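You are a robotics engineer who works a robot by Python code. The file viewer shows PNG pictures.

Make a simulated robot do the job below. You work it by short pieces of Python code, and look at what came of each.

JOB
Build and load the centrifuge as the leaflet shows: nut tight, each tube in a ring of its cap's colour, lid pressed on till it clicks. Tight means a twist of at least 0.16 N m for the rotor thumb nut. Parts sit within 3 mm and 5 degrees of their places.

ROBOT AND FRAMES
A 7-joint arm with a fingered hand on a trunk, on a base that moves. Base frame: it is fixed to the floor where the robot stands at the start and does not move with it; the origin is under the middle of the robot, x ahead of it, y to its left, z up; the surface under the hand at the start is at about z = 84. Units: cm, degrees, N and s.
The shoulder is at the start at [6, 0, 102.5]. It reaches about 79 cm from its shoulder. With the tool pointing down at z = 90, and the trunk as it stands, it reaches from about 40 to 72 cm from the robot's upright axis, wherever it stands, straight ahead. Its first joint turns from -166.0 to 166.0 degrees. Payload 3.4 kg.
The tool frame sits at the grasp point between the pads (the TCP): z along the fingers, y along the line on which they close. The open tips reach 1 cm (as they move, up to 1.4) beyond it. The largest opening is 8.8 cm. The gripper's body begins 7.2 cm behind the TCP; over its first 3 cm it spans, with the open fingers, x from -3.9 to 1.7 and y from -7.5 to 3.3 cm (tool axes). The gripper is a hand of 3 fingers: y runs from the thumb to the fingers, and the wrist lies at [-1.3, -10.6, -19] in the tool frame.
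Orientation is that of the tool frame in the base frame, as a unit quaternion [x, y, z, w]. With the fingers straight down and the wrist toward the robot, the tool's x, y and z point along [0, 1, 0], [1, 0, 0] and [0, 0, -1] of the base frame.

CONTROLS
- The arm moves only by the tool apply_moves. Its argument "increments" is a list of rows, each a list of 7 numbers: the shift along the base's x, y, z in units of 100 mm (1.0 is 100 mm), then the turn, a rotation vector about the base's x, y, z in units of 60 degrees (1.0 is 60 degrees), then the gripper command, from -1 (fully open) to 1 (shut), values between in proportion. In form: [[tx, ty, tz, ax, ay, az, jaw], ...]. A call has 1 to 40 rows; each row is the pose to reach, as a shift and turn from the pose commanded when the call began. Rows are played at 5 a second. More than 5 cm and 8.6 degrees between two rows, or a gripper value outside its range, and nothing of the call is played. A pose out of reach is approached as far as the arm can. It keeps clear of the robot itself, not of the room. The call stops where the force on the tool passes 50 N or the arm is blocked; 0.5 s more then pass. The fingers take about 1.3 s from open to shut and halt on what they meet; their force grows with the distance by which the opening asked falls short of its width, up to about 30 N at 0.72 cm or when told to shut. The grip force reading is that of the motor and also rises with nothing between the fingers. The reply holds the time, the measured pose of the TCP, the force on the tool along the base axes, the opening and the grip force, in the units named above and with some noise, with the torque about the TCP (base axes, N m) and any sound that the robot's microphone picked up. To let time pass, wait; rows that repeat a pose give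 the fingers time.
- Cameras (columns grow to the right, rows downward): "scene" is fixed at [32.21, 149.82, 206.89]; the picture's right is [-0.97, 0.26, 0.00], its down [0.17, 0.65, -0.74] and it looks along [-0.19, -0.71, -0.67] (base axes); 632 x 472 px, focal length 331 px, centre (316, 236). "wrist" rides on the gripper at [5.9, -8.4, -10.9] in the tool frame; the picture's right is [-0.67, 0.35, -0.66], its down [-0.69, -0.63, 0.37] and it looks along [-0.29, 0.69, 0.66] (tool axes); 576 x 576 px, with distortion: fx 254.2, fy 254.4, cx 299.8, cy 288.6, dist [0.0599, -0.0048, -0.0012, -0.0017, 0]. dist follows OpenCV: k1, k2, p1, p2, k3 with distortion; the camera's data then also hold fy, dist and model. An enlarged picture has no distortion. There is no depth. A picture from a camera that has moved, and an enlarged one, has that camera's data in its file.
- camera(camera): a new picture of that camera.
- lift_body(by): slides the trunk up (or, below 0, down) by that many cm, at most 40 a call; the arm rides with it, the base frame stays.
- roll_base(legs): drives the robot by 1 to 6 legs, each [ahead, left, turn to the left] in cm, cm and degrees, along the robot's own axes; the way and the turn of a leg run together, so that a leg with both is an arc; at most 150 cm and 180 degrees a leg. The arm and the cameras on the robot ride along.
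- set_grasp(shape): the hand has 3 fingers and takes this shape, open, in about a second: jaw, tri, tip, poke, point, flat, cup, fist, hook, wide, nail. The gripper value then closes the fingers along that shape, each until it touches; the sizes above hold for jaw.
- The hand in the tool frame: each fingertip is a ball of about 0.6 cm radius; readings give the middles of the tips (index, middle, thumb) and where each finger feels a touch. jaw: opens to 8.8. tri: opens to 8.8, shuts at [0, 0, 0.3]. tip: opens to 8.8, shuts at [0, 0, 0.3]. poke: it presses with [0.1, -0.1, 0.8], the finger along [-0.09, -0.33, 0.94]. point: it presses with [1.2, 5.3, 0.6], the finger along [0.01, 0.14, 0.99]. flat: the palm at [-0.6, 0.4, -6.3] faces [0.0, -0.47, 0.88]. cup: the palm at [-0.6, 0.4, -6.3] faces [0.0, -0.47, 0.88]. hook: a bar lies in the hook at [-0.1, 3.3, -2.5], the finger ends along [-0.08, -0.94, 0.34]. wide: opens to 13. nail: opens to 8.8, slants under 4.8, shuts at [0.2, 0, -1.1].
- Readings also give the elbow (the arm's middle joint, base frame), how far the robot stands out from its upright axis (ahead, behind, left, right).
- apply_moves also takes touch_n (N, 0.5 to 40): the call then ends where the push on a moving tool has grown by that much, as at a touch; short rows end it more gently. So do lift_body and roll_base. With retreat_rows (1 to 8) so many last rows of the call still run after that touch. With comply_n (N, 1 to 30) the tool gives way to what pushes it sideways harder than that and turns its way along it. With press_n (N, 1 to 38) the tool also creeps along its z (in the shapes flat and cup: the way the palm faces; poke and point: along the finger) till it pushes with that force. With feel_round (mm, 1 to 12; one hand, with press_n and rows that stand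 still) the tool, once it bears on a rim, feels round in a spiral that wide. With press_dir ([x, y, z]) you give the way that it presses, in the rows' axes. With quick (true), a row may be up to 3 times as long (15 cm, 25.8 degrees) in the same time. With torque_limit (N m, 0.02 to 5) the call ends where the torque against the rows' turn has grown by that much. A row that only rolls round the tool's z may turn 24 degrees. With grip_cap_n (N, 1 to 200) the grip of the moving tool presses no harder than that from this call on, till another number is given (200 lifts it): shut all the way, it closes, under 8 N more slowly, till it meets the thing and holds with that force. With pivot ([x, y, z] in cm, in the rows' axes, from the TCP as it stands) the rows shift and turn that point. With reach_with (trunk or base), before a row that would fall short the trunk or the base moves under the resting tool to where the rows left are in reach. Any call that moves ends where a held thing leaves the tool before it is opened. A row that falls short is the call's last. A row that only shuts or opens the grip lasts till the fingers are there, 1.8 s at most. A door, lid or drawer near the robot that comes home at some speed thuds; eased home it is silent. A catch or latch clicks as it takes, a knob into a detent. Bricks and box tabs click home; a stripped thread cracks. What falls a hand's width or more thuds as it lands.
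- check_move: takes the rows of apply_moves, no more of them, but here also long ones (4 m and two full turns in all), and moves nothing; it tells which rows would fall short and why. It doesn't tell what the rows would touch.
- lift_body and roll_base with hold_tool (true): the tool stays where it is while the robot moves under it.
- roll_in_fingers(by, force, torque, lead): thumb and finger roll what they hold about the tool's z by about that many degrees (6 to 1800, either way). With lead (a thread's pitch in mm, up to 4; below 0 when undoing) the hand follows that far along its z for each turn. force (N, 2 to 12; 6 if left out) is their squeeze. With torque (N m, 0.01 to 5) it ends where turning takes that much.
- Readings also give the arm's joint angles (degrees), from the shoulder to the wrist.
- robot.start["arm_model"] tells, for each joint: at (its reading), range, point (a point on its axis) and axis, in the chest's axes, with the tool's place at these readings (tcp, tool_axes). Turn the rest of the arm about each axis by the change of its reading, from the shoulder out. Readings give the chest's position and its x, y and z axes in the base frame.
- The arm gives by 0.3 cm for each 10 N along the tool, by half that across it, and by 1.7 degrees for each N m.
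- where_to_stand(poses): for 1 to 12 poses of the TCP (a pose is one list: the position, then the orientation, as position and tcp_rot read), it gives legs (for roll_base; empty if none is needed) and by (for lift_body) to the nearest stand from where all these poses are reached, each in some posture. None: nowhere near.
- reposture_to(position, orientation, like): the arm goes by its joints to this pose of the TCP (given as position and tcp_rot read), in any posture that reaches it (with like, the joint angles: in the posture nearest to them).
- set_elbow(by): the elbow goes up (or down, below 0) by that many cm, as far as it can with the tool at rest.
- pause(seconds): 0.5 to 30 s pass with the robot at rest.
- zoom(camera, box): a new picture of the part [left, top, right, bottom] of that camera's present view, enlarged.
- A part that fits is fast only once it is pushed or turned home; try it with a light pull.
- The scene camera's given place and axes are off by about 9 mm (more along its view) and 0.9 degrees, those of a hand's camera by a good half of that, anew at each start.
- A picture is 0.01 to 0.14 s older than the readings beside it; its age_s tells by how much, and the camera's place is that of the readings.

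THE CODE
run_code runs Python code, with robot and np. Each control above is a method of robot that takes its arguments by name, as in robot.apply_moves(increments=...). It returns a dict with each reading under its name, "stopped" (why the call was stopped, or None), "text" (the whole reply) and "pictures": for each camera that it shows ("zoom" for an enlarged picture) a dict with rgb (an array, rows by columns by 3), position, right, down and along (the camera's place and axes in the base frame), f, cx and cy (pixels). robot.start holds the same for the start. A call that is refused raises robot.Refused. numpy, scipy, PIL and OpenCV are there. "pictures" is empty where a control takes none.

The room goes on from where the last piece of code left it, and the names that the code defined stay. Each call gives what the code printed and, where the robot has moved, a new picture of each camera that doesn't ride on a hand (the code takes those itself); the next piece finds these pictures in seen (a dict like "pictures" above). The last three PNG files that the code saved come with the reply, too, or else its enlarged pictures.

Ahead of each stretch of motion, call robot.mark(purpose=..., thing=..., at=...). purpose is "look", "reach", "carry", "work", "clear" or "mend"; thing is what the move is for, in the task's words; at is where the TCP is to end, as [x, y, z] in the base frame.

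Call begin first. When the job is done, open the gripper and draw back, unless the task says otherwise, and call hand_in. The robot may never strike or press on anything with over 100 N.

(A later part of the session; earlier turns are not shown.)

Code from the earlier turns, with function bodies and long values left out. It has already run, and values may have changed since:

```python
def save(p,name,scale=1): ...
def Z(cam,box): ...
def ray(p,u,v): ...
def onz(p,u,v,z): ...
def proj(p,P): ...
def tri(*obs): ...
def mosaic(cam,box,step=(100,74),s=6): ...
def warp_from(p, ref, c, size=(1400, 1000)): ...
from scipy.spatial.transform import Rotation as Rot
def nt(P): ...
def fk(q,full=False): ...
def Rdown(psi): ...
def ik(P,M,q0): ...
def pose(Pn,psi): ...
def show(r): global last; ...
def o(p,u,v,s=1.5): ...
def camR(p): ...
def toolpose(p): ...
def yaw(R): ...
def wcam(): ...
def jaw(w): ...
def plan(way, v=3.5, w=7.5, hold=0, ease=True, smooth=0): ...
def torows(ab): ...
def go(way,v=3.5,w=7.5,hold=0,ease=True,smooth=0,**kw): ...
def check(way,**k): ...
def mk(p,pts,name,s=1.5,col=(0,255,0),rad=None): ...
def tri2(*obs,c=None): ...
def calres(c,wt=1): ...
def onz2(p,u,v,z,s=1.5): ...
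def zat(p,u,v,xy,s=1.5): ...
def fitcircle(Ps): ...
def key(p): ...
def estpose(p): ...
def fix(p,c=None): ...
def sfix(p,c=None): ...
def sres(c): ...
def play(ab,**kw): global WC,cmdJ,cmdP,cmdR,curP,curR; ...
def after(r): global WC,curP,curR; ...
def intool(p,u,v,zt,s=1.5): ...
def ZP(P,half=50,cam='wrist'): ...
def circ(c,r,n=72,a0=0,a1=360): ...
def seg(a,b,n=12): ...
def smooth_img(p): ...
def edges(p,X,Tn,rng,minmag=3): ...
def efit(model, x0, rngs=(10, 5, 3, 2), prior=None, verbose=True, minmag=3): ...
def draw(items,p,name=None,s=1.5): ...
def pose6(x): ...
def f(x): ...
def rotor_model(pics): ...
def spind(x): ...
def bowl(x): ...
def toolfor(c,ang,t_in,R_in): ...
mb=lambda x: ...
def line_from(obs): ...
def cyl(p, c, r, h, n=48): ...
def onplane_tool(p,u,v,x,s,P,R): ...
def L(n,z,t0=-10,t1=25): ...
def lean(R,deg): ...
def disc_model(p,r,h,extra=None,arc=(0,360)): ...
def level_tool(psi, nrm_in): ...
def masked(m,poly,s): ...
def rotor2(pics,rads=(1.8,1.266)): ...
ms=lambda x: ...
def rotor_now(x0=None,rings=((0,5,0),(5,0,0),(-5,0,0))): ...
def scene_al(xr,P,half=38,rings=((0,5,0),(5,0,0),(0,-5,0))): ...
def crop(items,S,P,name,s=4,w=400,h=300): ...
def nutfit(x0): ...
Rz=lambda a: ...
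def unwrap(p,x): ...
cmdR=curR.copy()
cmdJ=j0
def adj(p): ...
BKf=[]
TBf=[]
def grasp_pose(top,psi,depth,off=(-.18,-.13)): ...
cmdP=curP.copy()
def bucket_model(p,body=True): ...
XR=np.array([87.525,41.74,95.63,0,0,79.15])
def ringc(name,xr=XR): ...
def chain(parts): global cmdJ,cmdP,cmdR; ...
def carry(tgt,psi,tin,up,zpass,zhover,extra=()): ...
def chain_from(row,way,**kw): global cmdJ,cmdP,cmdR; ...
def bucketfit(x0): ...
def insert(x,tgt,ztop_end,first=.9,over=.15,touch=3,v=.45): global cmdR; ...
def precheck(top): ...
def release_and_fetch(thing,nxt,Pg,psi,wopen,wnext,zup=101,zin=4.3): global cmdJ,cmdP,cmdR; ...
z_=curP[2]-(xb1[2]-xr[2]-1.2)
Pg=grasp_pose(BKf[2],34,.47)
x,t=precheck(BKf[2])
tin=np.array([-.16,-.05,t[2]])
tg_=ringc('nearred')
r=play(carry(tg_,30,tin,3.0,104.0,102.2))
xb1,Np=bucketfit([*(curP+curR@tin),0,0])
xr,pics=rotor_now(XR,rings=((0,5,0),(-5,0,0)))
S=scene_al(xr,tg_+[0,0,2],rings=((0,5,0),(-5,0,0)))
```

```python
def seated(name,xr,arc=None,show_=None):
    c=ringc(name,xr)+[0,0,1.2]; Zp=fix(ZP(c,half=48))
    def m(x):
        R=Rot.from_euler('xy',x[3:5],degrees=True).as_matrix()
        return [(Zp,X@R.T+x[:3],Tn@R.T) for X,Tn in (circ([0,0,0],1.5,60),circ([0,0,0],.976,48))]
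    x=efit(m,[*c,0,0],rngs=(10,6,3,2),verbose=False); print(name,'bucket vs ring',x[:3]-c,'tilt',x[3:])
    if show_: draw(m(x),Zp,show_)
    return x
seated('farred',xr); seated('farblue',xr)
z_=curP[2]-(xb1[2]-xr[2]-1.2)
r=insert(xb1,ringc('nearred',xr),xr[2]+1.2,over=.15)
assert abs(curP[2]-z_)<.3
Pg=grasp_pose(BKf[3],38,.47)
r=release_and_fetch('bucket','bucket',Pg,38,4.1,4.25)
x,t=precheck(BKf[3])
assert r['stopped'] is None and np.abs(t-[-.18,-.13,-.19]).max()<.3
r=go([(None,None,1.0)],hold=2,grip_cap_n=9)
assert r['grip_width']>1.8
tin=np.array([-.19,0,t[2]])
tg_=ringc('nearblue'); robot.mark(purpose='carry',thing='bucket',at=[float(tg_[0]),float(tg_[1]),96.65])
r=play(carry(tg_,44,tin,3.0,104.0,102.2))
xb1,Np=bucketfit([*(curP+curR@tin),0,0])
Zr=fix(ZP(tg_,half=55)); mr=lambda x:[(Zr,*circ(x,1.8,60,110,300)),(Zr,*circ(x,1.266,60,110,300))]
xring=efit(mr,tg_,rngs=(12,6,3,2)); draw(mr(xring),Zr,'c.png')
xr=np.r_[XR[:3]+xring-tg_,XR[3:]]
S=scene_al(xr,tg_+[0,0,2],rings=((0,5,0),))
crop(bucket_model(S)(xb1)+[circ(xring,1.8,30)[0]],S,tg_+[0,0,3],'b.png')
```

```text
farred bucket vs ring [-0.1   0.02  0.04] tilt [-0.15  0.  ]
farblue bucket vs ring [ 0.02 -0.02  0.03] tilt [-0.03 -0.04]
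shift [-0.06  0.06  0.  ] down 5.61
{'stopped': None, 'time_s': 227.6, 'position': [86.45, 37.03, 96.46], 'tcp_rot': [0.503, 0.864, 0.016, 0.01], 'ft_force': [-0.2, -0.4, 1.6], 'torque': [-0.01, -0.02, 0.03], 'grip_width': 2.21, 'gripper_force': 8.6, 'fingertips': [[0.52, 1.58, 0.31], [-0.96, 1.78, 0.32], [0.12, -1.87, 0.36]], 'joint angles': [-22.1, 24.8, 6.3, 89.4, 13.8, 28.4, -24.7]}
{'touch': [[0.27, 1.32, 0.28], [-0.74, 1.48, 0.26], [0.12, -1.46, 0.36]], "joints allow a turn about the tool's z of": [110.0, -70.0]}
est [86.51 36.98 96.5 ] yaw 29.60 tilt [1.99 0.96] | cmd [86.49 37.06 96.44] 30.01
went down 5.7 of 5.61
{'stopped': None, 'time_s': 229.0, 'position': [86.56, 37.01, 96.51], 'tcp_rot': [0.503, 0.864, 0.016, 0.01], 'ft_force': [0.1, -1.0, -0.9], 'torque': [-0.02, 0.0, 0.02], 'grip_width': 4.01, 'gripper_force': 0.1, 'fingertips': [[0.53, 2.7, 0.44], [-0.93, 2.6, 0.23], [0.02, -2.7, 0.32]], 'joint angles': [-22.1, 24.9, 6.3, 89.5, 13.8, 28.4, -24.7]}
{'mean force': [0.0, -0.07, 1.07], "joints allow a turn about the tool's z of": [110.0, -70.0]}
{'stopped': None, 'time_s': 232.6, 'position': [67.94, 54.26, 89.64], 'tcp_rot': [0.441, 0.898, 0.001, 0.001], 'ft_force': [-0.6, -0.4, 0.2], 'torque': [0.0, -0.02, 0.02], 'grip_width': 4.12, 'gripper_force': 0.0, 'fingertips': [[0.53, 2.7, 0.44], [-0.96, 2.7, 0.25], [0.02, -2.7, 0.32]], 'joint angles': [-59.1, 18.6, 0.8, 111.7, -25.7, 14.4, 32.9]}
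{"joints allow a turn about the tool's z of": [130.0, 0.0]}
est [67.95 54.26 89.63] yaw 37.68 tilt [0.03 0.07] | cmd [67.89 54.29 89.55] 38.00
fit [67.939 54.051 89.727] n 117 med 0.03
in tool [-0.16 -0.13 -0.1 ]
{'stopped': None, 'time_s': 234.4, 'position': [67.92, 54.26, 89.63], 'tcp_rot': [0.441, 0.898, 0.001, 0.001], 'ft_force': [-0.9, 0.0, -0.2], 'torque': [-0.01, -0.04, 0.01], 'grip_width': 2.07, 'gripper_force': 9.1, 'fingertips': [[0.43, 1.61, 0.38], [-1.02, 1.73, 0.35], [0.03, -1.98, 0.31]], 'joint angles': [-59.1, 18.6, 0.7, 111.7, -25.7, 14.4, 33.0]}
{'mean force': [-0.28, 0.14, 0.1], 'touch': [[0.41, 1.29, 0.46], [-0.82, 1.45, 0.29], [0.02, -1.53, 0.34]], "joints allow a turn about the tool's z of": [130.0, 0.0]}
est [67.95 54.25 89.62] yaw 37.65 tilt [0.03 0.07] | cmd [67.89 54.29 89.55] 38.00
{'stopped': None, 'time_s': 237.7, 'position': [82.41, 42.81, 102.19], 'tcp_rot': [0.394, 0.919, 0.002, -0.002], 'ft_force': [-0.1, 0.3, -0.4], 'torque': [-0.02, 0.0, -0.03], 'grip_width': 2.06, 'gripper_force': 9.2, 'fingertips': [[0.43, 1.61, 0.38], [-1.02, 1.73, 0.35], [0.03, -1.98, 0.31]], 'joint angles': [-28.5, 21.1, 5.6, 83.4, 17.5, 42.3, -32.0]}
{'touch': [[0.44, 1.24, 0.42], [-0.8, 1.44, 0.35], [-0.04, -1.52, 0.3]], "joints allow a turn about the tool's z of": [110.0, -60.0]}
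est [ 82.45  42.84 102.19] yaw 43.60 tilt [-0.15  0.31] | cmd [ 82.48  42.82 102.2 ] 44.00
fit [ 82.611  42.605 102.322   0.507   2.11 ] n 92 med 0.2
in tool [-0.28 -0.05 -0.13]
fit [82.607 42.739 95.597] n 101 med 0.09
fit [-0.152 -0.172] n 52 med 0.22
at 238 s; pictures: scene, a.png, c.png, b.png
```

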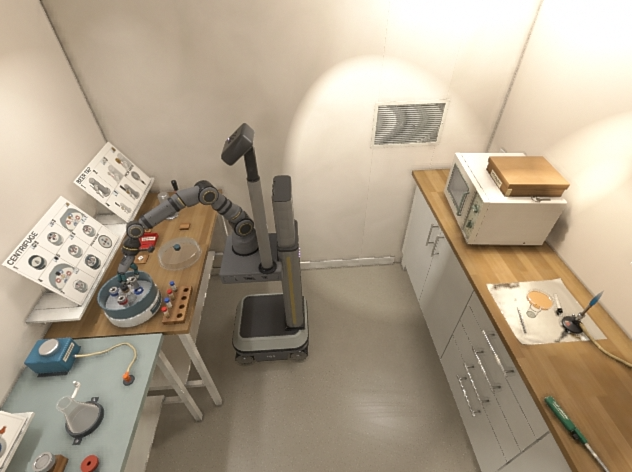

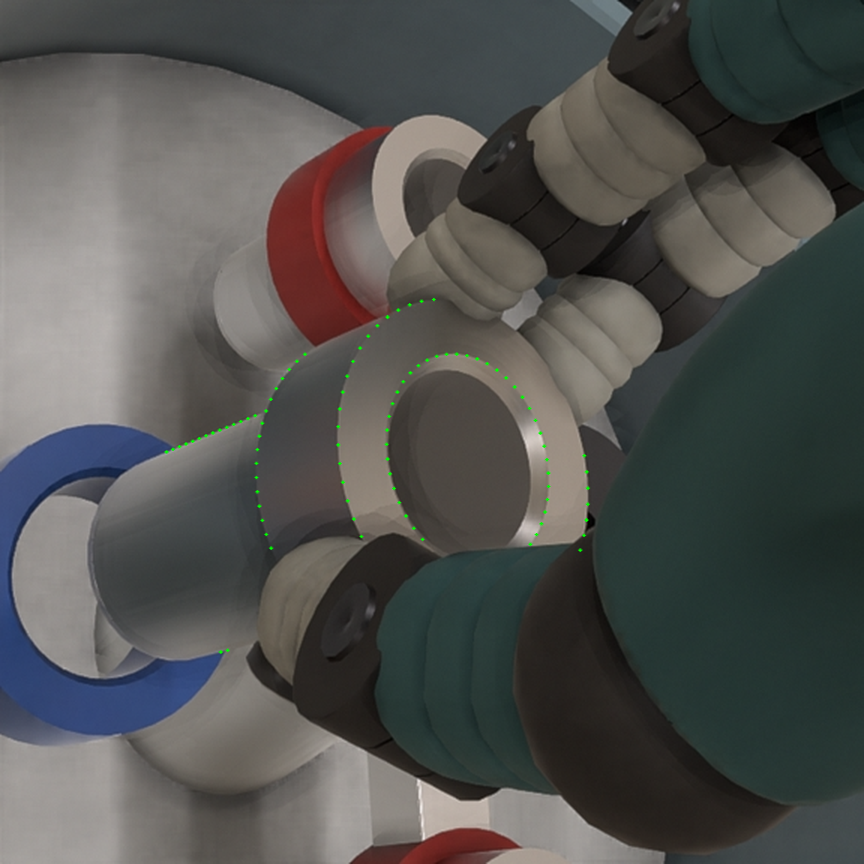

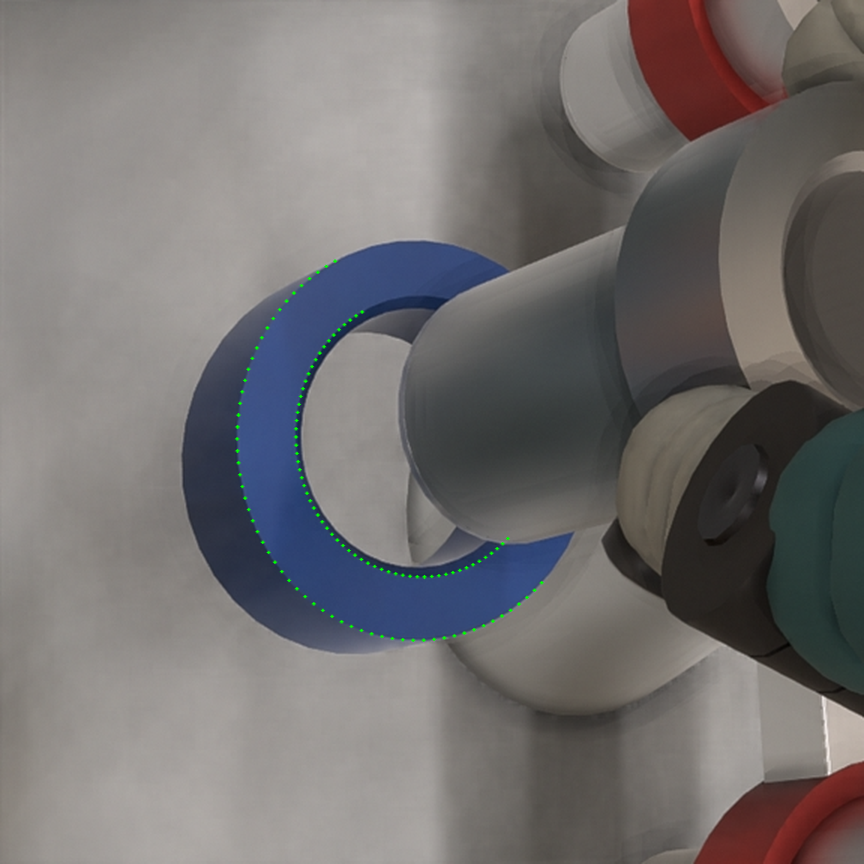

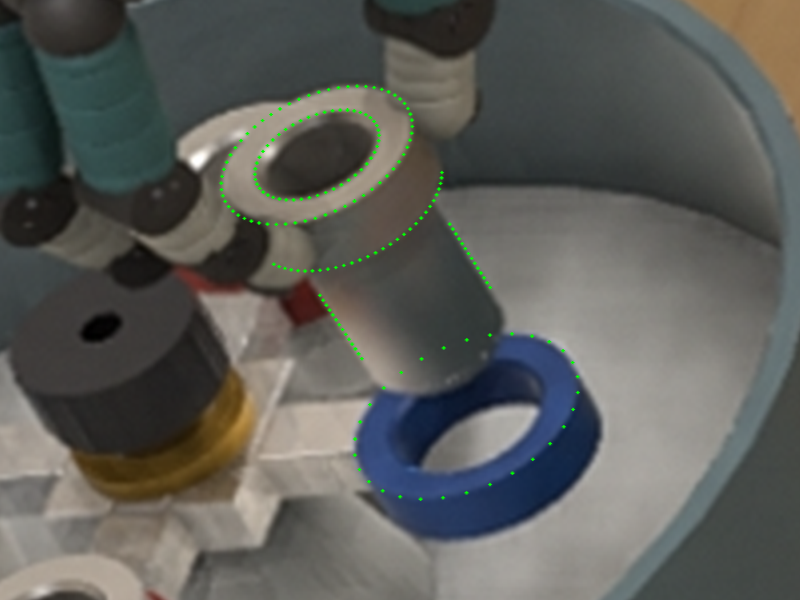

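```python
z_=curP[2]-(xb1[2]-xring[2]-1.2)
r=insert(xb1,xring,xring[2]+1.2,over=.15)
assert abs(curP[2]-z_)<.3
Pg=grasp_pose(TBf[0],34,.58,off=(-.2,-.1))
r=release_and_fetch('bucket','blue-capped tube',Pg,34,4.1,3.4,zin=3.5)
Np=fix(Z('wrist',[215,270,355,410])); 
def sil(p,c,R,r,z0,z1,n=12):
    cam=R.T@(p['position']-c); a=np.arctan2(cam[1],cam[0]); b=np.arccos(r/np.hypot(cam[0],cam[1])); out=[]
    for sg in (-1,1):
        e=r*np.array([np.cos(a+sg*b),np.sin(a+sg*b),0]); out.append(seg(e-[0,0,z0],e-[0,0,z1],n))
    return out,np.degrees(a)
def tube_model(p,L=None,zb=5.0,rc=.98,rb=.8,hc=1.2):
    def m(x):
        R=Rot.from_euler('xy',x[3:5],degrees=True).as_matrix(); c=np.array(x[:3])
        cs,a=sil(p,c,R,rc,.15,hc-.05,8); c2,_=sil(p,c,R,rb,2.0,zb,20); cs+=c2
        cs+=[circ([0,0,-.04],rc-.04,30,a+100,a+260),circ([0,0,-hc],rc-.02,24,a-75,a+75)]
        return [(p,X@R.T+c,Tn@R.T) for X,Tn in cs]
    return m
Sp=fix(ZP(TBf[0]-[0,0,2],half=30,cam='scene')); Sp['position']=Sp['position']+.11*Sp['right']+.15*Sp['down']
draw(tube_model(Np)([*TBf[0],0,0]),Np,'a.png'); crop(tube_model(Sp)([*TBf[0],0,0]),Sp,TBf[0]-[0,0,2],'b.png',s=3)
```

```text
shift [0.   0.13 0.  ] down 5.53
{'stopped': None, 'time_s': 240.8, 'position': [82.44, 42.85, 96.7], 'tcp_rot': [0.394, 0.919, 0.003, 0.018], 'ft_force': [0.7, 0.7, 1.7], 'torque': [0.02, -0.01, -0.04], 'grip_width': 2.1, 'gripper_force': 9.2, 'fingertips': [[0.43, 1.61, 0.38], [-0.92, 1.72, 0.24], [0.07, -1.9, 0.3]], 'joint angles': [-27.8, 23.0, 7.3, 91.6, 18.6, 30.5, -35.8]}
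{'touch': [[0.39, 1.2, 0.41], [-0.8, 1.32, 0.27], [0.05, -1.44, 0.31]], "joints allow a turn about the tool's z of": [120.0, -70.0]}
est [82.53 42.9  96.65] yaw 43.60 tilt [ 2.1  -0.47] | cmd [82.48 42.95 96.52] 44.02
went down 5.54 of 5.53
{'stopped': None, 'time_s': 242.1, 'position': [82.44, 42.78, 96.7], 'tcp_rot': [0.394, 0.919, 0.003, 0.018], 'ft_force': [-0.4, 0.0, 0.5], 'torque': [-0.01, 0.01, -0.02], 'grip_width': 3.92, 'gripper_force': 0.0, 'fingertips': [[0.51, 2.57, 0.41], [-0.88, 2.69, 0.32], [0.02, -2.7, 0.32]], 'joint angles': [-27.8, 23.0, 7.3, 91.7, 18.6, 30.4, -35.9]}
{'mean force': [-0.17, 0.14, 0.42], "joints allow a turn about the tool's z of": [120.0, -70.0]}
{'stopped': None, 'time_s': 244.9, 'position': [70.01, 39.54, 91.98], 'tcp_rot': [0.473, 0.881, 0.0, 0.0], 'ft_force': [1.1, -0.2, 0.6], 'torque': [0.01, -0.02, -0.01], 'grip_width': 3.36, 'gripper_force': 0.1, 'fingertips': [[0.57, 2.23, 0.22], [-0.89, 2.31, 0.29], [-0.06, -2.35, 0.32]], 'joint angles': [-32.7, 1.5, 6.5, 128.8, 16.6, 13.4, -21.4]}
{"joints allow a turn about the tool's z of": [0.0, 0.0]}
est [69.94 39.6  91.98] yaw 33.57 tilt [ 0.01 -0.  ] | cmd [69.96 39.61 91.91] 34.00
at 245 s; pictures: scene, a.png, b.png
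```

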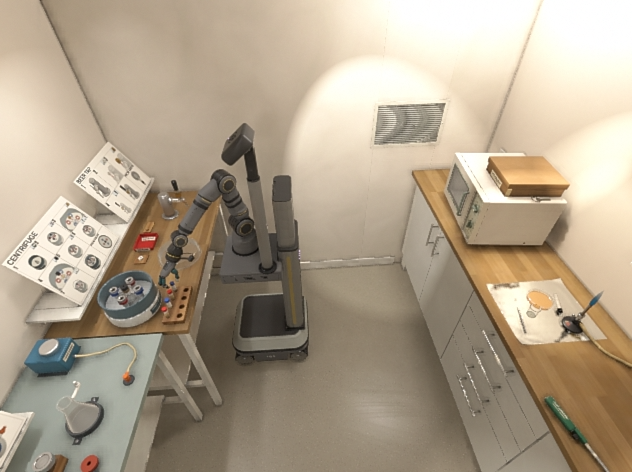

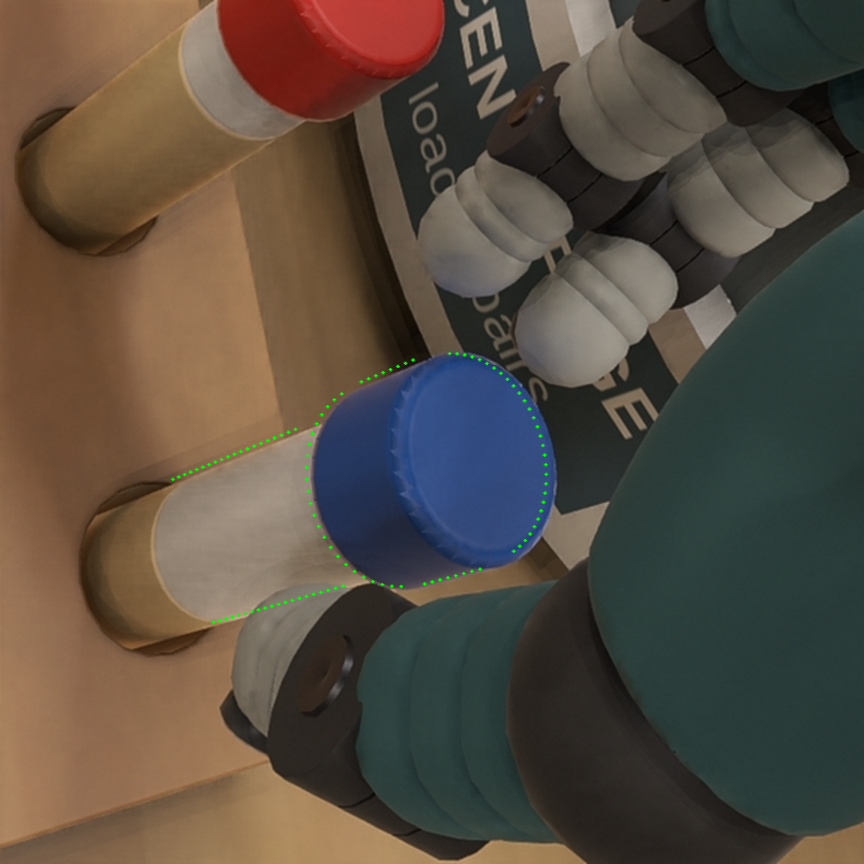

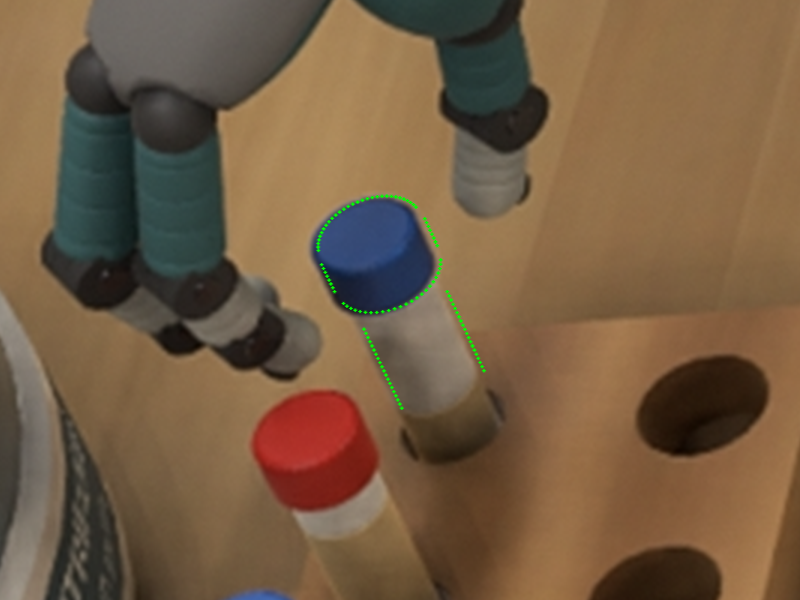

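```python
xt=efit(lambda x:tube_model(Np,rc=x[3],rb=x[4],hc=x[5])(np.r_[x[:3],0,0])+tube_model(Sp,rc=x[3],rb=x[4],hc=x[5])(np.r_[x[:3],0,0]),[*TBf[0],.98,.8,1.2],rngs=(8,4,2))
print('in tool',curR.T@(xt[:3]-curP)); TD=dict(rc=xt[3],rb=xt[4],hc=xt[5])
r=go([(None,None,1.0)],hold=2,grip_cap_n=8)
assert r['grip_width']>.8
tin=np.array([-.2,-.05,-.27])
tg_=ringc('farblue'); robot.mark(purpose='carry',thing='blue-capped tube',at=[float(tg_[0]),float(tg_[1]),99.5])
ab=carry(tg_,34,tin,3.0,107.2,105.6); print(np.array([a[0] for a in ab])[::2])
r=play(ab)
polyT=[[(225,555),(420,535),(600,545),(600,700),(215,700)]]
def tubefit(x0,name):
    global Np,S,xr,xbk
    Np=fix(Z('wrist',[205,270,345,410]))
    c=ringc(name)+[0,0,1.2]; Zb=fix(ZP(c,half=48))
    mb=lambda x:[(Zb,*circ(x,1.5,60,105,290)),(Zb,*circ(x,.976,48,120,280))]
    xbk=efit(mb,c,rngs=(14,8,3,2))
    S=fix(ZP(c+[0,0,4],half=32,cam='scene')); ms=lambda d:[(S,*circ(xbk+d[0]*S['right']+d[1]*S['down'],1.5,50,-30,170))]
    d=efit(ms,[-.12,-.14],rngs=(3,2)); S['position']=S['position']-d[0]*S['right']-d[1]*S['down']
    mw=masked(tube_model(Np,zb=6.6,**TD),polyT,1.5); mS=tube_model(S,zb=6.3,**TD)
    x=efit(lambda x:mw(x)+mS(x),x0,rngs=(14,8,4,2),minmag=2); print('in tool',curR.T@(x[:3]-curP))
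    draw(mw(x)+[circ(xbk,1.5,40)[0]],Np,'a.png'); crop(mS(x)+[circ(xbk,1.5,30)[0]],S,c+[0,0,4.5],'b.png',s=3)
    return x
xt1=tubefit([*(curP+curR@tin),0,0],'farblue')
```

```text
fit [70.11  39.346 92.215  0.975  0.794  1.3  ] n 208 med 0.2
in tool [-0.31  0.   -0.24]
{'stopped': None, 'time_s': 246.7, 'position': [70.03, 39.53, 92.0], 'tcp_rot': [0.473, 0.881, 0.0, 0.001], 'ft_force': [-0.2, -0.6, -0.2], 'torque': [0.0, 0.02, 0.01], 'grip_width': 1.17, 'gripper_force': 5.1, 'fingertips': [[0.54, 1.06, 0.23], [-1.0, 1.24, 0.39], [0.01, -1.33, 0.3]], 'joint angles': [-32.7, 1.5, 6.5, 128.8, 16.6, 13.4, -21.4]}
{'mean force': [-0.12, 0.03, 0.16], 'touch': [[0.31, 0.71, 0.27], [-0.74, 0.87, 0.42], [-0.12, -0.95, 0.31]], "joints allow a turn about the tool's z of": [0.0, 0.0]}
est [69.95 39.59 91.99] yaw 33.57 tilt [ 0.06 -0.02] | cmd [69.96 39.61 91.91] 34.00
[[ 69.96  39.61  92.31]
 [ 69.96  39.61  94.91]
 [ 70.53  39.64  99.05]
 [ 72.09  39.74 104.15]
 [ 76.33  40.   106.95]
 [ 81.8   40.34 107.2 ]
 [ 87.36  40.68 107.2 ]
 [ 91.48  40.94 106.36]]
{'stopped': None, 'time_s': 250.4, 'position': [92.3, 40.86, 105.57], 'tcp_rot': [0.473, 0.881, -0.001, 0.0], 'ft_force': [-0.2, -0.1, 0.3], 'torque': [-0.03, 0.02, -0.01], 'grip_width': 1.15, 'gripper_force': 5.4, 'fingertips': [[0.61, 1.09, 0.32], [-1.03, 1.15, 0.32], [0.15, -1.38, 0.25]], 'joint angles': [-27.3, 44.7, 4.3, 40.6, 7.8, 59.3, -18.1]}
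{'touch': [[0.27, 0.64, 0.3], [-0.84, 0.87, 0.3], [-0.12, -0.98, 0.4]], "joints allow a turn about the tool's z of": [50.0, -10.0]}
est [ 92.34  40.9  105.54] yaw 33.54 tilt [-0.05 -0.11] | cmd [ 92.37  40.99 105.6 ] 34.00
fit [92.423 40.712 96.782] n 108 med 0.03
fit [-0.154 -0.076] n 50 med 0.06
fit [ 92.535  40.565 105.785   0.195   1.536] n 174 med 0.24
in tool [-0.38 -0.02 -0.24]
at 250 s; pictures: scene, a.png, b.png
```

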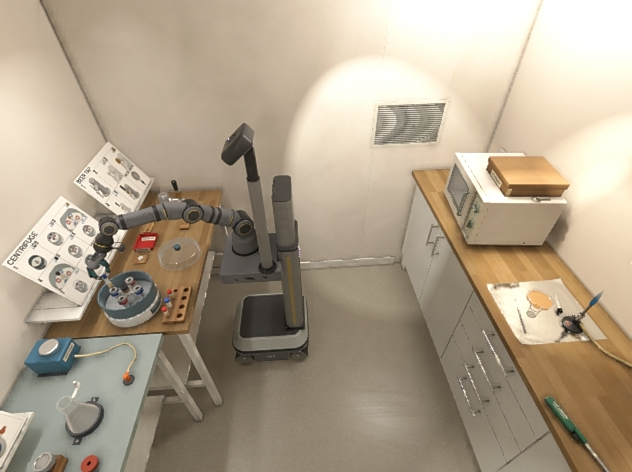

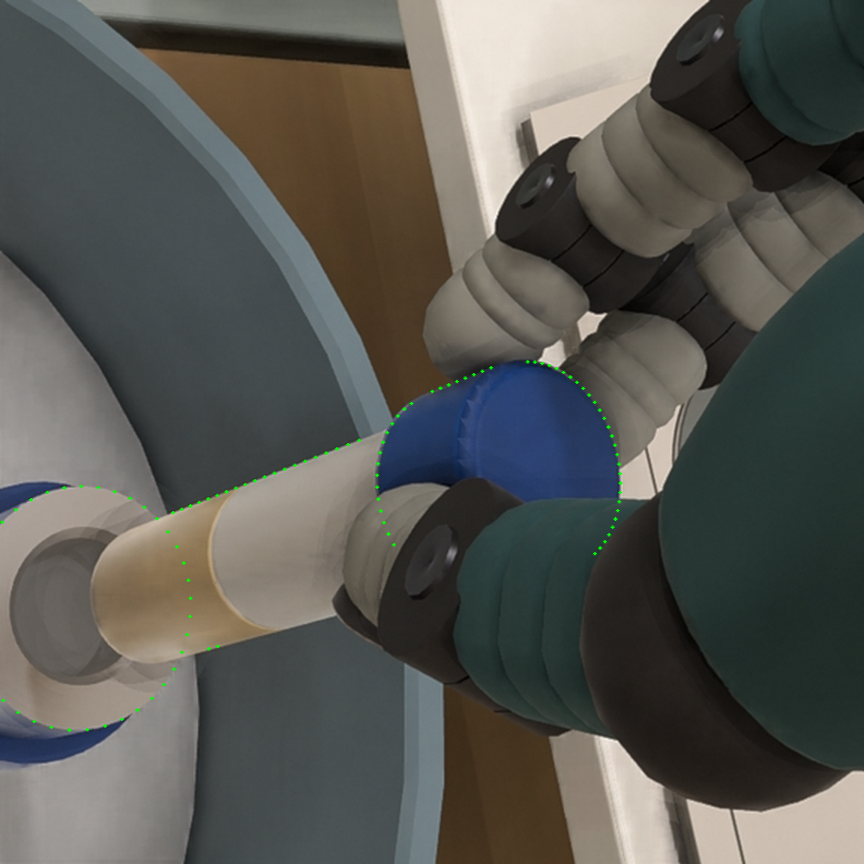

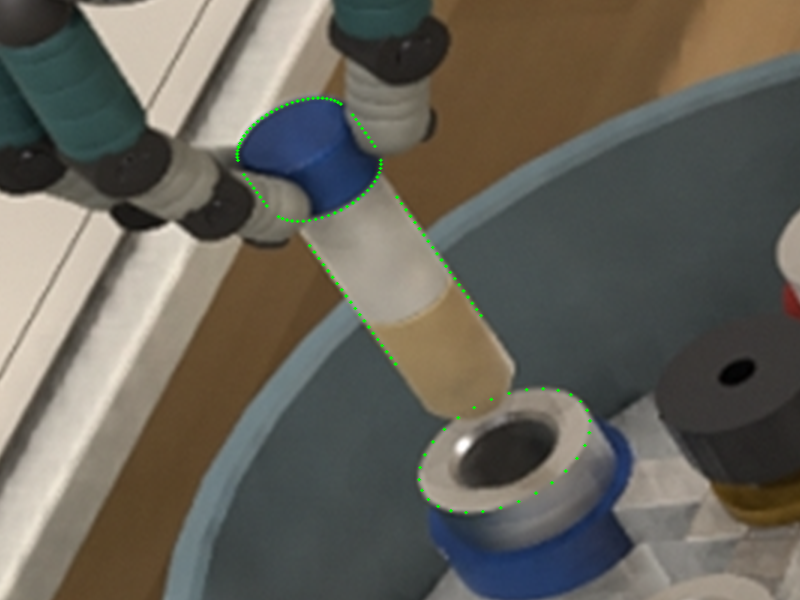

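```python
ztop0=xt1[2]; zc0=curP[2]
r=insert(xt1,xbk,99.0,first=.8,over=0,touch=2.5,v=.42)
ztop=ztop0-(zc0-curP[2]); print('cap top over bucket top',ztop-xbk[2])
S=ZP(xbk+[0,0,1],half=30,cam='scene'); save(S,'b.png',1.6); save(Z('wrist',[185,260,355,430]),'a.png',1.5)
```

```text
shift [-0.11  0.15  0.  ] down 6.79
{'stopped': "stopped in row 17: the force on the tool changed by as much as was asked; the commanded pose now lies on the row's line, as far along as the tool got", 'time_s': 254.5, 'position': [92.19, 41.05, 99.36], 'tcp_rot': [0.473, 0.881, 0.007, 0.011], 'ft_force': [-0.7, -0.3, 1.4], 'torque': [-0.02, -0.01, -0.03], 'grip_width': 1.04, 'gripper_force': 7.0, 'fingertips': [[0.55, 0.9, 0.32], [-0.9, 1.2, 0.41], [-0.02, -1.39, 0.32]], 'joint angles': [-26.2, 41.1, 5.7, 58.5, 8.3, 43.7, -20.8]}
{'touch': [[0.24, 0.62, 0.31], [-0.66, 0.9, 0.3], [-0.16, -1.04, 0.34]], "joints allow a turn about the tool's z of": [70.0, -30.0], 'stopped in row 17': "the force on the tool changed by as much as was asked; the commanded pose now lies on the row's line, as far along as the tool got"}
est [92.23 41.06 99.33] yaw 33.59 tilt [1.47 0.02] | cmd [92.26 41.14 98.81] 34.01
went down 6.21 of 6.79
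cap top over bucket top 2.7904238874563276
at 255 s; pictures: scene, b.png, a.png
```

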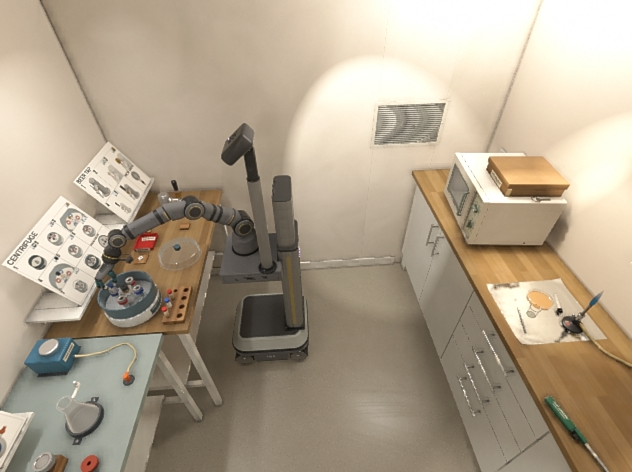

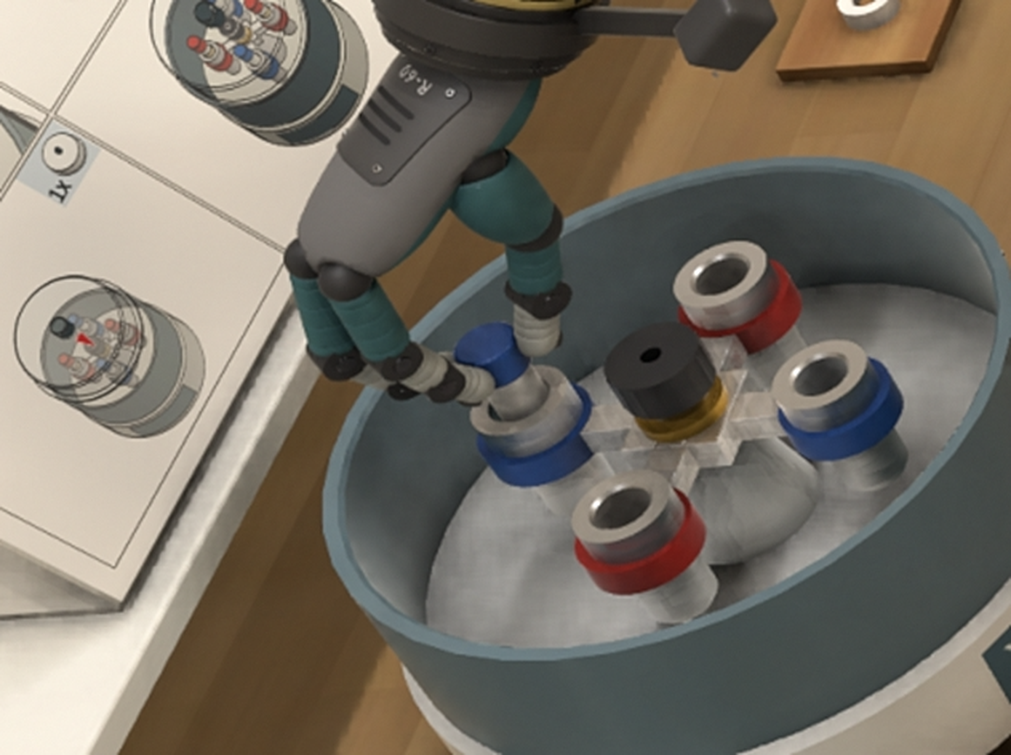

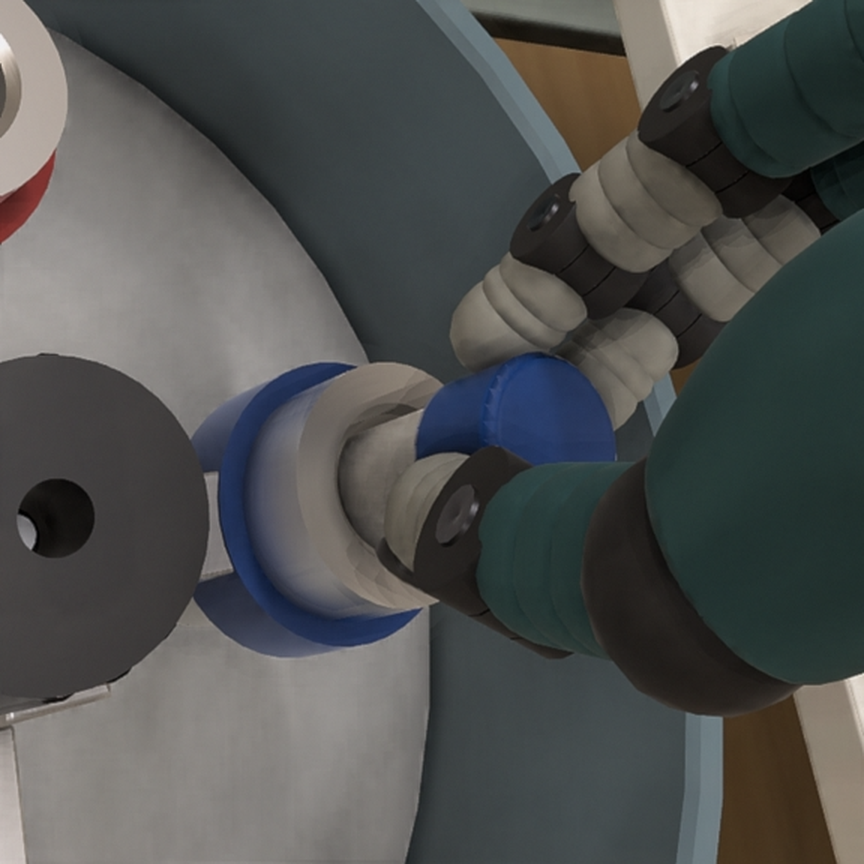

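```python
TP=[np.r_[BKf[i][:2]+[4.70,-.87],92.21] for i in range(4)]
def fetch_tube(i,prev,nxt,psi=34):
    Pg=grasp_pose(TP[i],psi,.58,off=(-.25,-.1))
    r=release_and_fetch(prev,nxt,Pg,psi,3.2,3.3,zup=102.6,zin=3.5)
    Np=fix(Z('wrist',[215,270,355,410])); m=tube_model(Np,**TD)
    d=efit(lambda d:m(np.r_[d,92.21,0,0]),TP[i][:2],rngs=(14,8,4,2)); t=curR.T@(np.r_[d,92.21]-curP); print('in tool',t); draw(m(np.r_[d,92.21,0,0]),Np,'c.png')
    assert r['stopped'] is None and np.abs(t-[-.25,-.1,-.28]).max()<.35
    r=go([(None,None,1.0)],hold=2,grip_cap_n=8)
    assert r['grip_width']>.8
    return np.array([-.33,-.03,t[2]])
cmdP[2]+=.03
tin=fetch_tube(1,'blue-capped tube','red-capped tube')
tg_=ringc('nearred'); robot.mark(purpose='carry',thing='red-capped tube',at=[float(tg_[0]),float(tg_[1]),99.4])
r=play(carry(tg_,30,tin,3.0,106.8,105.6))
xt1=tubefit([*(curP+curR@tin),0,0],'nearred')
```

```text
{'stopped': None, 'time_s': 255.9, 'position': [92.2, 41.04, 99.34], 'tcp_rot': [0.473, 0.881, 0.007, 0.011], 'ft_force': [0.4, 0.6, -0.1], 'torque': [-0.04, 0.06, 0.0], 'grip_width': 2.93, 'gripper_force': 0.0, 'fingertips': [[0.5, 2.19, 0.28], [-0.89, 2.26, 0.39], [-0.03, -2.21, 0.27]], 'joint angles': [-26.2, 41.1, 5.7, 58.5, 8.3, 43.7, -20.8]}
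{'mean force': [-0.05, 0.0, 0.56], "joints allow a turn about the tool's z of": [70.0, -30.0]}
{'stopped': None, 'time_s': 259.5, 'position': [70.92, 44.24, 91.89], 'tcp_rot': [0.47, 0.883, 0.0, -0.001], 'ft_force': [-0.9, -0.1, 0.4], 'torque': [-0.03, 0.02, 0.01], 'grip_width': 2.94, 'gripper_force': 0.0, 'fingertips': [[0.5, 2.19, 0.28], [-0.89, 2.26, 0.39], [-0.03, -2.21, 0.27]], 'joint angles': [-37.5, 8.0, 8.2, 121.1, -2.2, 13.9, 1.2]}
{"joints allow a turn about the tool's z of": [0.0, 0.0]}
est [70.91 44.31 91.9 ] yaw 33.99 tilt [-0.05  0.07] | cmd [70.86 44.23 91.91] 34.00
fit [70.929 43.986] n 89 med 0.32
in tool [-0.28 -0.16 -0.31]
{'stopped': None, 'time_s': 261.2, 'position': [70.87, 44.25, 91.87], 'tcp_rot': [0.47, 0.883, 0.0, -0.001], 'ft_force': [-0.2, 0.2, 0.3], 'torque': [-0.02, -0.03, 0.0], 'grip_width': 1.09, 'gripper_force': 6.0, 'fingertips': [[0.53, 1.19, 0.3], [-0.94, 1.27, 0.38], [0.23, -1.31, 0.32]], 'joint angles': [-37.5, 8.0, 8.2, 121.2, -2.3, 13.8, 1.3]}
{'mean force': [0.03, -0.04, 0.04], 'touch': [[0.31, 0.84, 0.34], [-0.79, 0.89, 0.42], [0.02, -0.78, 0.3]], "joints allow a turn about the tool's z of": [0.0, 0.0]}
est [70.86 44.31 91.87] yaw 33.99 tilt [-0.05  0.07] | cmd [70.86 44.23 91.91] 34.00
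{'stopped': None, 'time_s': 264.6, 'position': [86.59, 37.05, 105.58], 'tcp_rot': [0.502, 0.865, 0.0, 0.001], 'ft_force': [0.3, -1.1, -0.8], 'torque': [0.02, 0.02, 0.03], 'grip_width': 0.94, 'gripper_force': 5.3, 'fingertips': [[0.52, 1.17, 0.34], [-0.9, 1.33, 0.34], [0.07, -1.33, 0.31]], 'joint angles': [-24.6, 22.8, 3.8, 74.6, 9.6, 46.9, -18.6]}
{'touch': [[0.26, 0.84, 0.18], [-0.7, 0.97, 0.37], [-0.21, -0.85, 0.31]], "joints allow a turn about the tool's z of": [90.0, -50.0]}
est [ 86.57  37.06 105.59] yaw 29.77 tilt [ 0.1  -0.09] | cmd [ 86.44  37.13 105.6 ] 30.00
fit [86.572 36.741 96.823] n 107 med 0.02
fit [-0.084 -0.059] n 50 med 0.11
fit [ 86.857  36.736 105.913   1.109   2.588] n 171 med 0.33
in tool [-0.43  0.08 -0.33]
at 265 s; pictures: scene, c.png, a.png, b.png
```

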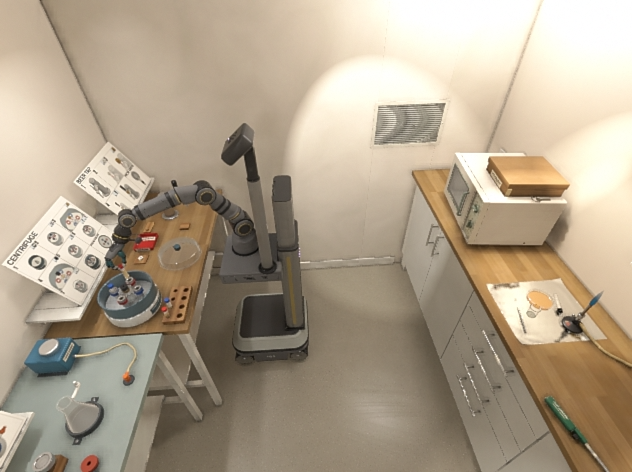

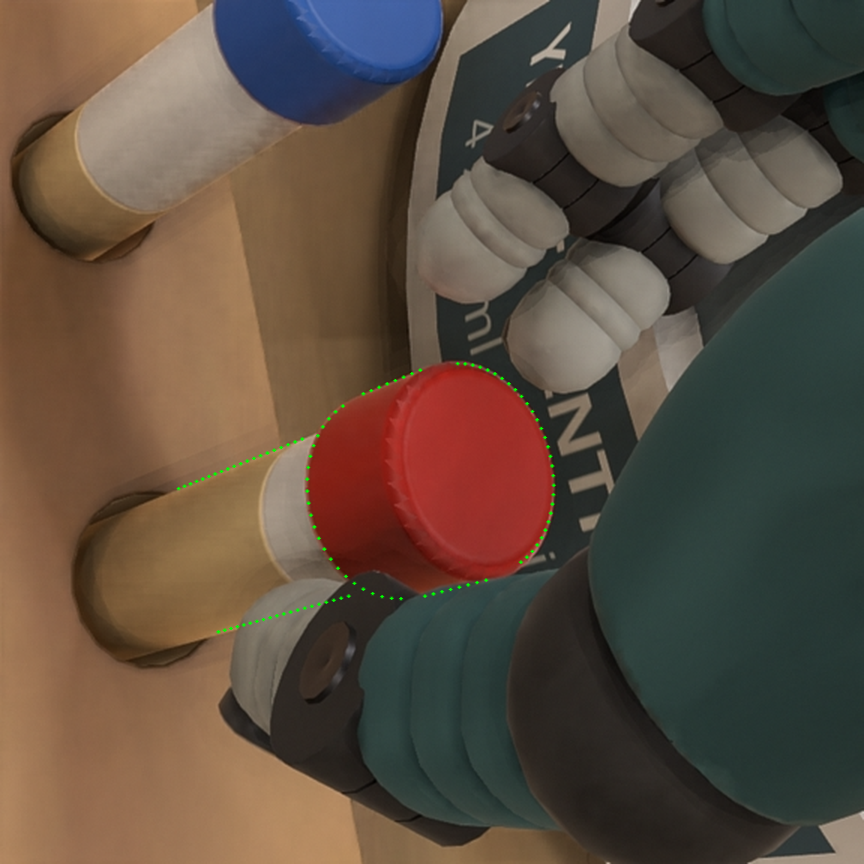

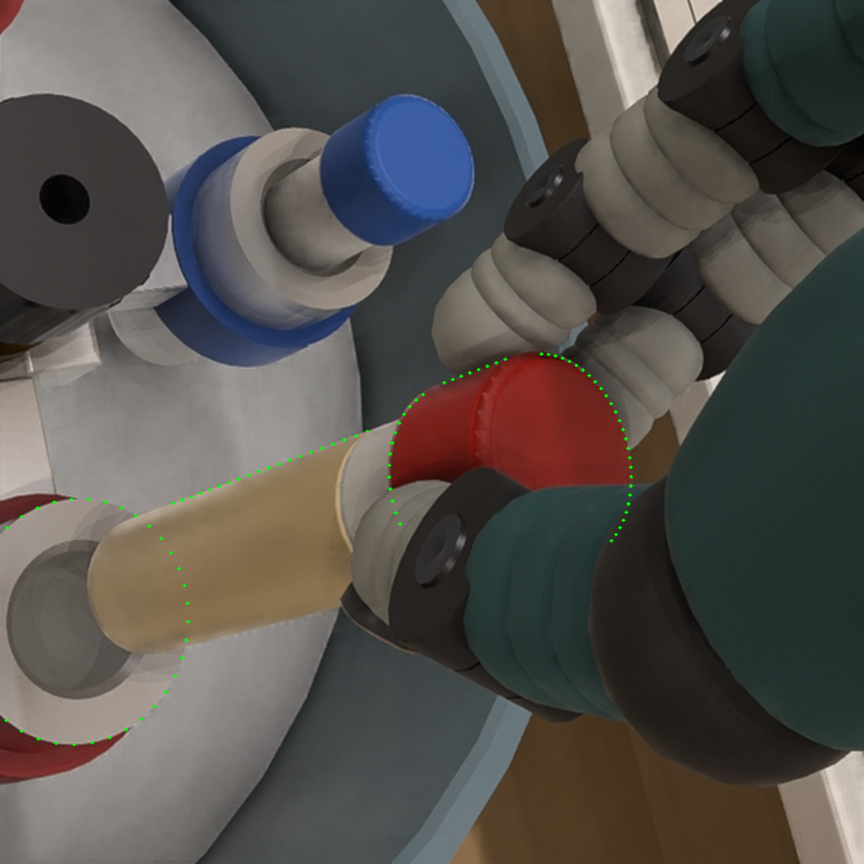

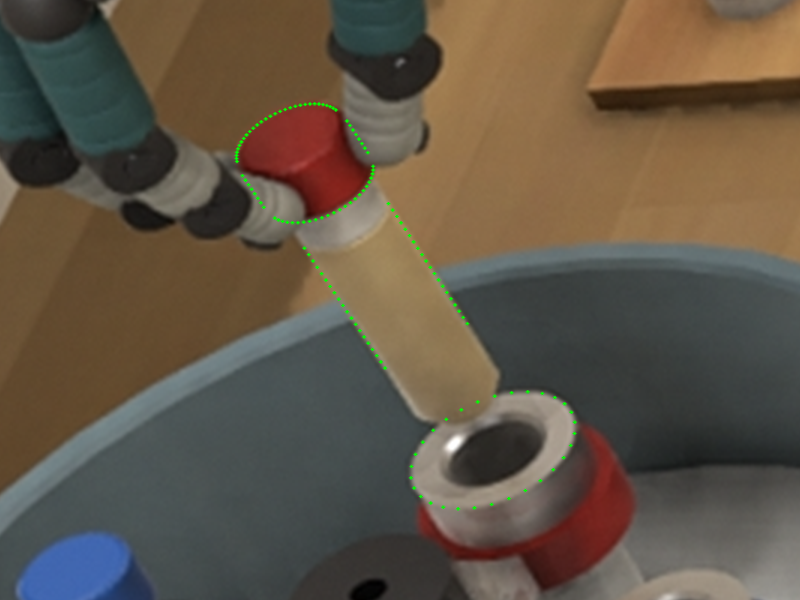

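```python
def seat_tube():
    ztop0=xt1[2]; zc0=curP[2]
    r=insert(xt1,xbk,xbk[2]+2.79,first=.7,over=.2,touch=2.5,v=.42)
    h=ztop0-(zc0-curP[2])-xbk[2]; print('cap top over bucket top',h); assert abs(h-2.79)<.25
seat_tube()
tin=fetch_tube(2,'red-capped tube','blue-capped tube',psi=36)
tg_=ringc('nearblue'); robot.mark(purpose='carry',thing='blue-capped tube',at=[float(tg_[0]),float(tg_[1]),99.4])
ab=carry(tg_,40,tin,3.0,106.8,105.6); print(np.array([a[0] for a in ab]))
r=play(ab)
xt1=tubefit([*(curP+curR@tin),0,0],'nearblue')
```

```text
shift [-0.27 -0.    0.  ] down 6.32
{'stopped': "stopped in row 17: the force on the tool changed by as much as was asked; the commanded pose now lies on the row's line, as far along as the tool got", 'time_s': 268.9, 'position': [86.23, 37.16, 99.33], 'tcp_rot': [0.5, 0.866, 0.005, 0.023], 'ft_force': [0.5, -0.1, 0.6], 'torque': [-0.01, 0.02, -0.01], 'grip_width': 1.12, 'gripper_force': 6.6, 'fingertips': [[0.52, 1.17, 0.34], [-0.85, 1.32, 0.26], [0.09, -1.29, 0.3]], 'joint angles': [-24.4, 22.4, 4.8, 87.5, 9.8, 32.3, -20.9]}
{'touch': [[0.36, 0.64, 0.25], [-0.68, 0.86, 0.31], [-0.11, -0.87, 0.28]], "joints allow a turn about the tool's z of": [110.0, -70.0], 'stopped in row 17': "the force on the tool changed by as much as was asked; the commanded pose now lies on the row's line, as far along as the tool got"}
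est [86.21 37.17 99.27] yaw 29.92 tilt [ 2.56 -0.85] | cmd [86.17 37.13 99.08] 30.03
went down 6.31 of 6.32
cap top over bucket top 2.779156548040177
{'stopped': None, 'time_s': 270.5, 'position': [86.22, 37.16, 99.33], 'tcp_rot': [0.5, 0.866, 0.005, 0.023], 'ft_force': [0.5, -0.4, -0.1], 'torque': [0.01, -0.01, 0.04], 'grip_width': 3.14, 'gripper_force': 0.1, 'fingertips': [[0.53, 2.21, 0.33], [-0.87, 2.14, 0.32], [0.07, -2.26, 0.29]], 'joint angles': [-24.4, 22.4, 4.8, 87.5, 9.8, 32.3, -20.9]}
{'mean force': [0.03, 0.02, 0.28], "joints allow a turn about the tool's z of": [110.0, -70.0]}
{'stopped': None, 'time_s': 273.7, 'position': [71.64, 48.92, 91.84], 'tcp_rot': [0.457, 0.89, -0.002, 0.0], 'ft_force': [-0.2, -0.9, 0.5], 'torque': [-0.04, 0.03, 0.01], 'grip_width': 3.14, 'gripper_force': 0.0, 'fingertips': [[0.53, 2.21, 0.33], [-0.87, 2.14, 0.32], [0.07, -2.26, 0.29]], 'joint angles': [-44.9, 14.3, 5.9, 112.8, -10.0, 16.5, 11.2]}
{"joints allow a turn about the tool's z of": [0.0, 0.0]}
est [71.63 48.86 91.86] yaw 35.60 tilt [-0.19 -0.12] | cmd [71.69 48.84 91.91] 36.00
fit [71.759 48.58 ] n 93 med 0.3
in tool [-0.3  -0.06 -0.35]
{'stopped': None, 'time_s': 275.6, 'position': [71.64, 48.91, 91.87], 'tcp_rot': [0.457, 0.89, -0.002, 0.0], 'ft_force': [-0.6, -0.7, 1.1], 'torque': [-0.03, -0.04, 0.01], 'grip_width': 1.22, 'gripper_force': 5.3, 'fingertips': [[0.47, 0.99, 0.36], [-0.95, 1.44, 0.3], [-0.04, -1.3, 0.18]], 'joint angles': [-44.9, 14.2, 5.9, 112.8, -10.0, 16.5, 11.1]}
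{'mean force': [-0.12, 0.19, 0.17], 'touch': [[0.23, 0.57, 0.29], [-0.79, 0.95, 0.34], [-0.19, -0.79, 0.34]], "joints allow a turn about the tool's z of": [0.0, 0.0]}
est [71.63 48.85 91.9 ] yaw 35.63 tilt [-0.14 -0.12] | cmd [71.69 48.84 91.91] 36.00
[[ 71.69  48.84  92.31]
 [ 71.69  48.84  93.31]
 [ 71.69  48.84  94.91]
 [ 71.91  48.72  96.66]
 [ 72.21  48.55  99.1 ]
 [ 72.74  48.26 101.79]
 [ 73.83  47.66 104.14]
 [ 75.57  46.71 105.84]
 [ 77.78  45.5  106.64]
 [ 79.97  44.3  106.65]
 [ 81.53  43.44 106.21]
 [ 82.43  42.95 105.6 ]]
{'stopped': None, 'time_s': 278.8, 'position': [82.31, 42.88, 105.6], 'tcp_rot': [0.425, 0.905, 0.0, 0.001], 'ft_force': [0.2, 0.1, -0.4], 'torque': [0.01, 0.01, 0.05], 'grip_width': 1.26, 'gripper_force': 5.6, 'fingertips': [[0.53, 0.88, 0.31], [-0.94, 1.31, 0.31], [-0.07, -1.28, 0.25]], 'joint angles': [-27.6, 19.5, 8.3, 79.4, 10.4, 46.0, -22.1]}
{'touch': [[0.22, 0.59, 0.31], [-0.78, 0.95, 0.32], [-0.17, -0.88, 0.17]], "joints allow a turn about the tool's z of": [100.0, -60.0]}
est [ 82.38  42.87 105.58] yaw 39.68 tilt [ 0.13 -0.08] | cmd [ 82.43  42.95 105.6 ] 40.00
fit [82.616 42.694 96.898] n 108 med 0.01
fit [-0.134 -0.068] n 46 med 0.1
fit [ 82.758  42.42  105.915   0.87    1.688] n 161 med 0.24
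in tool [-0.59  0.   -0.34]
at 279 s; pictures: scene, c.png, a.png, b.png
```

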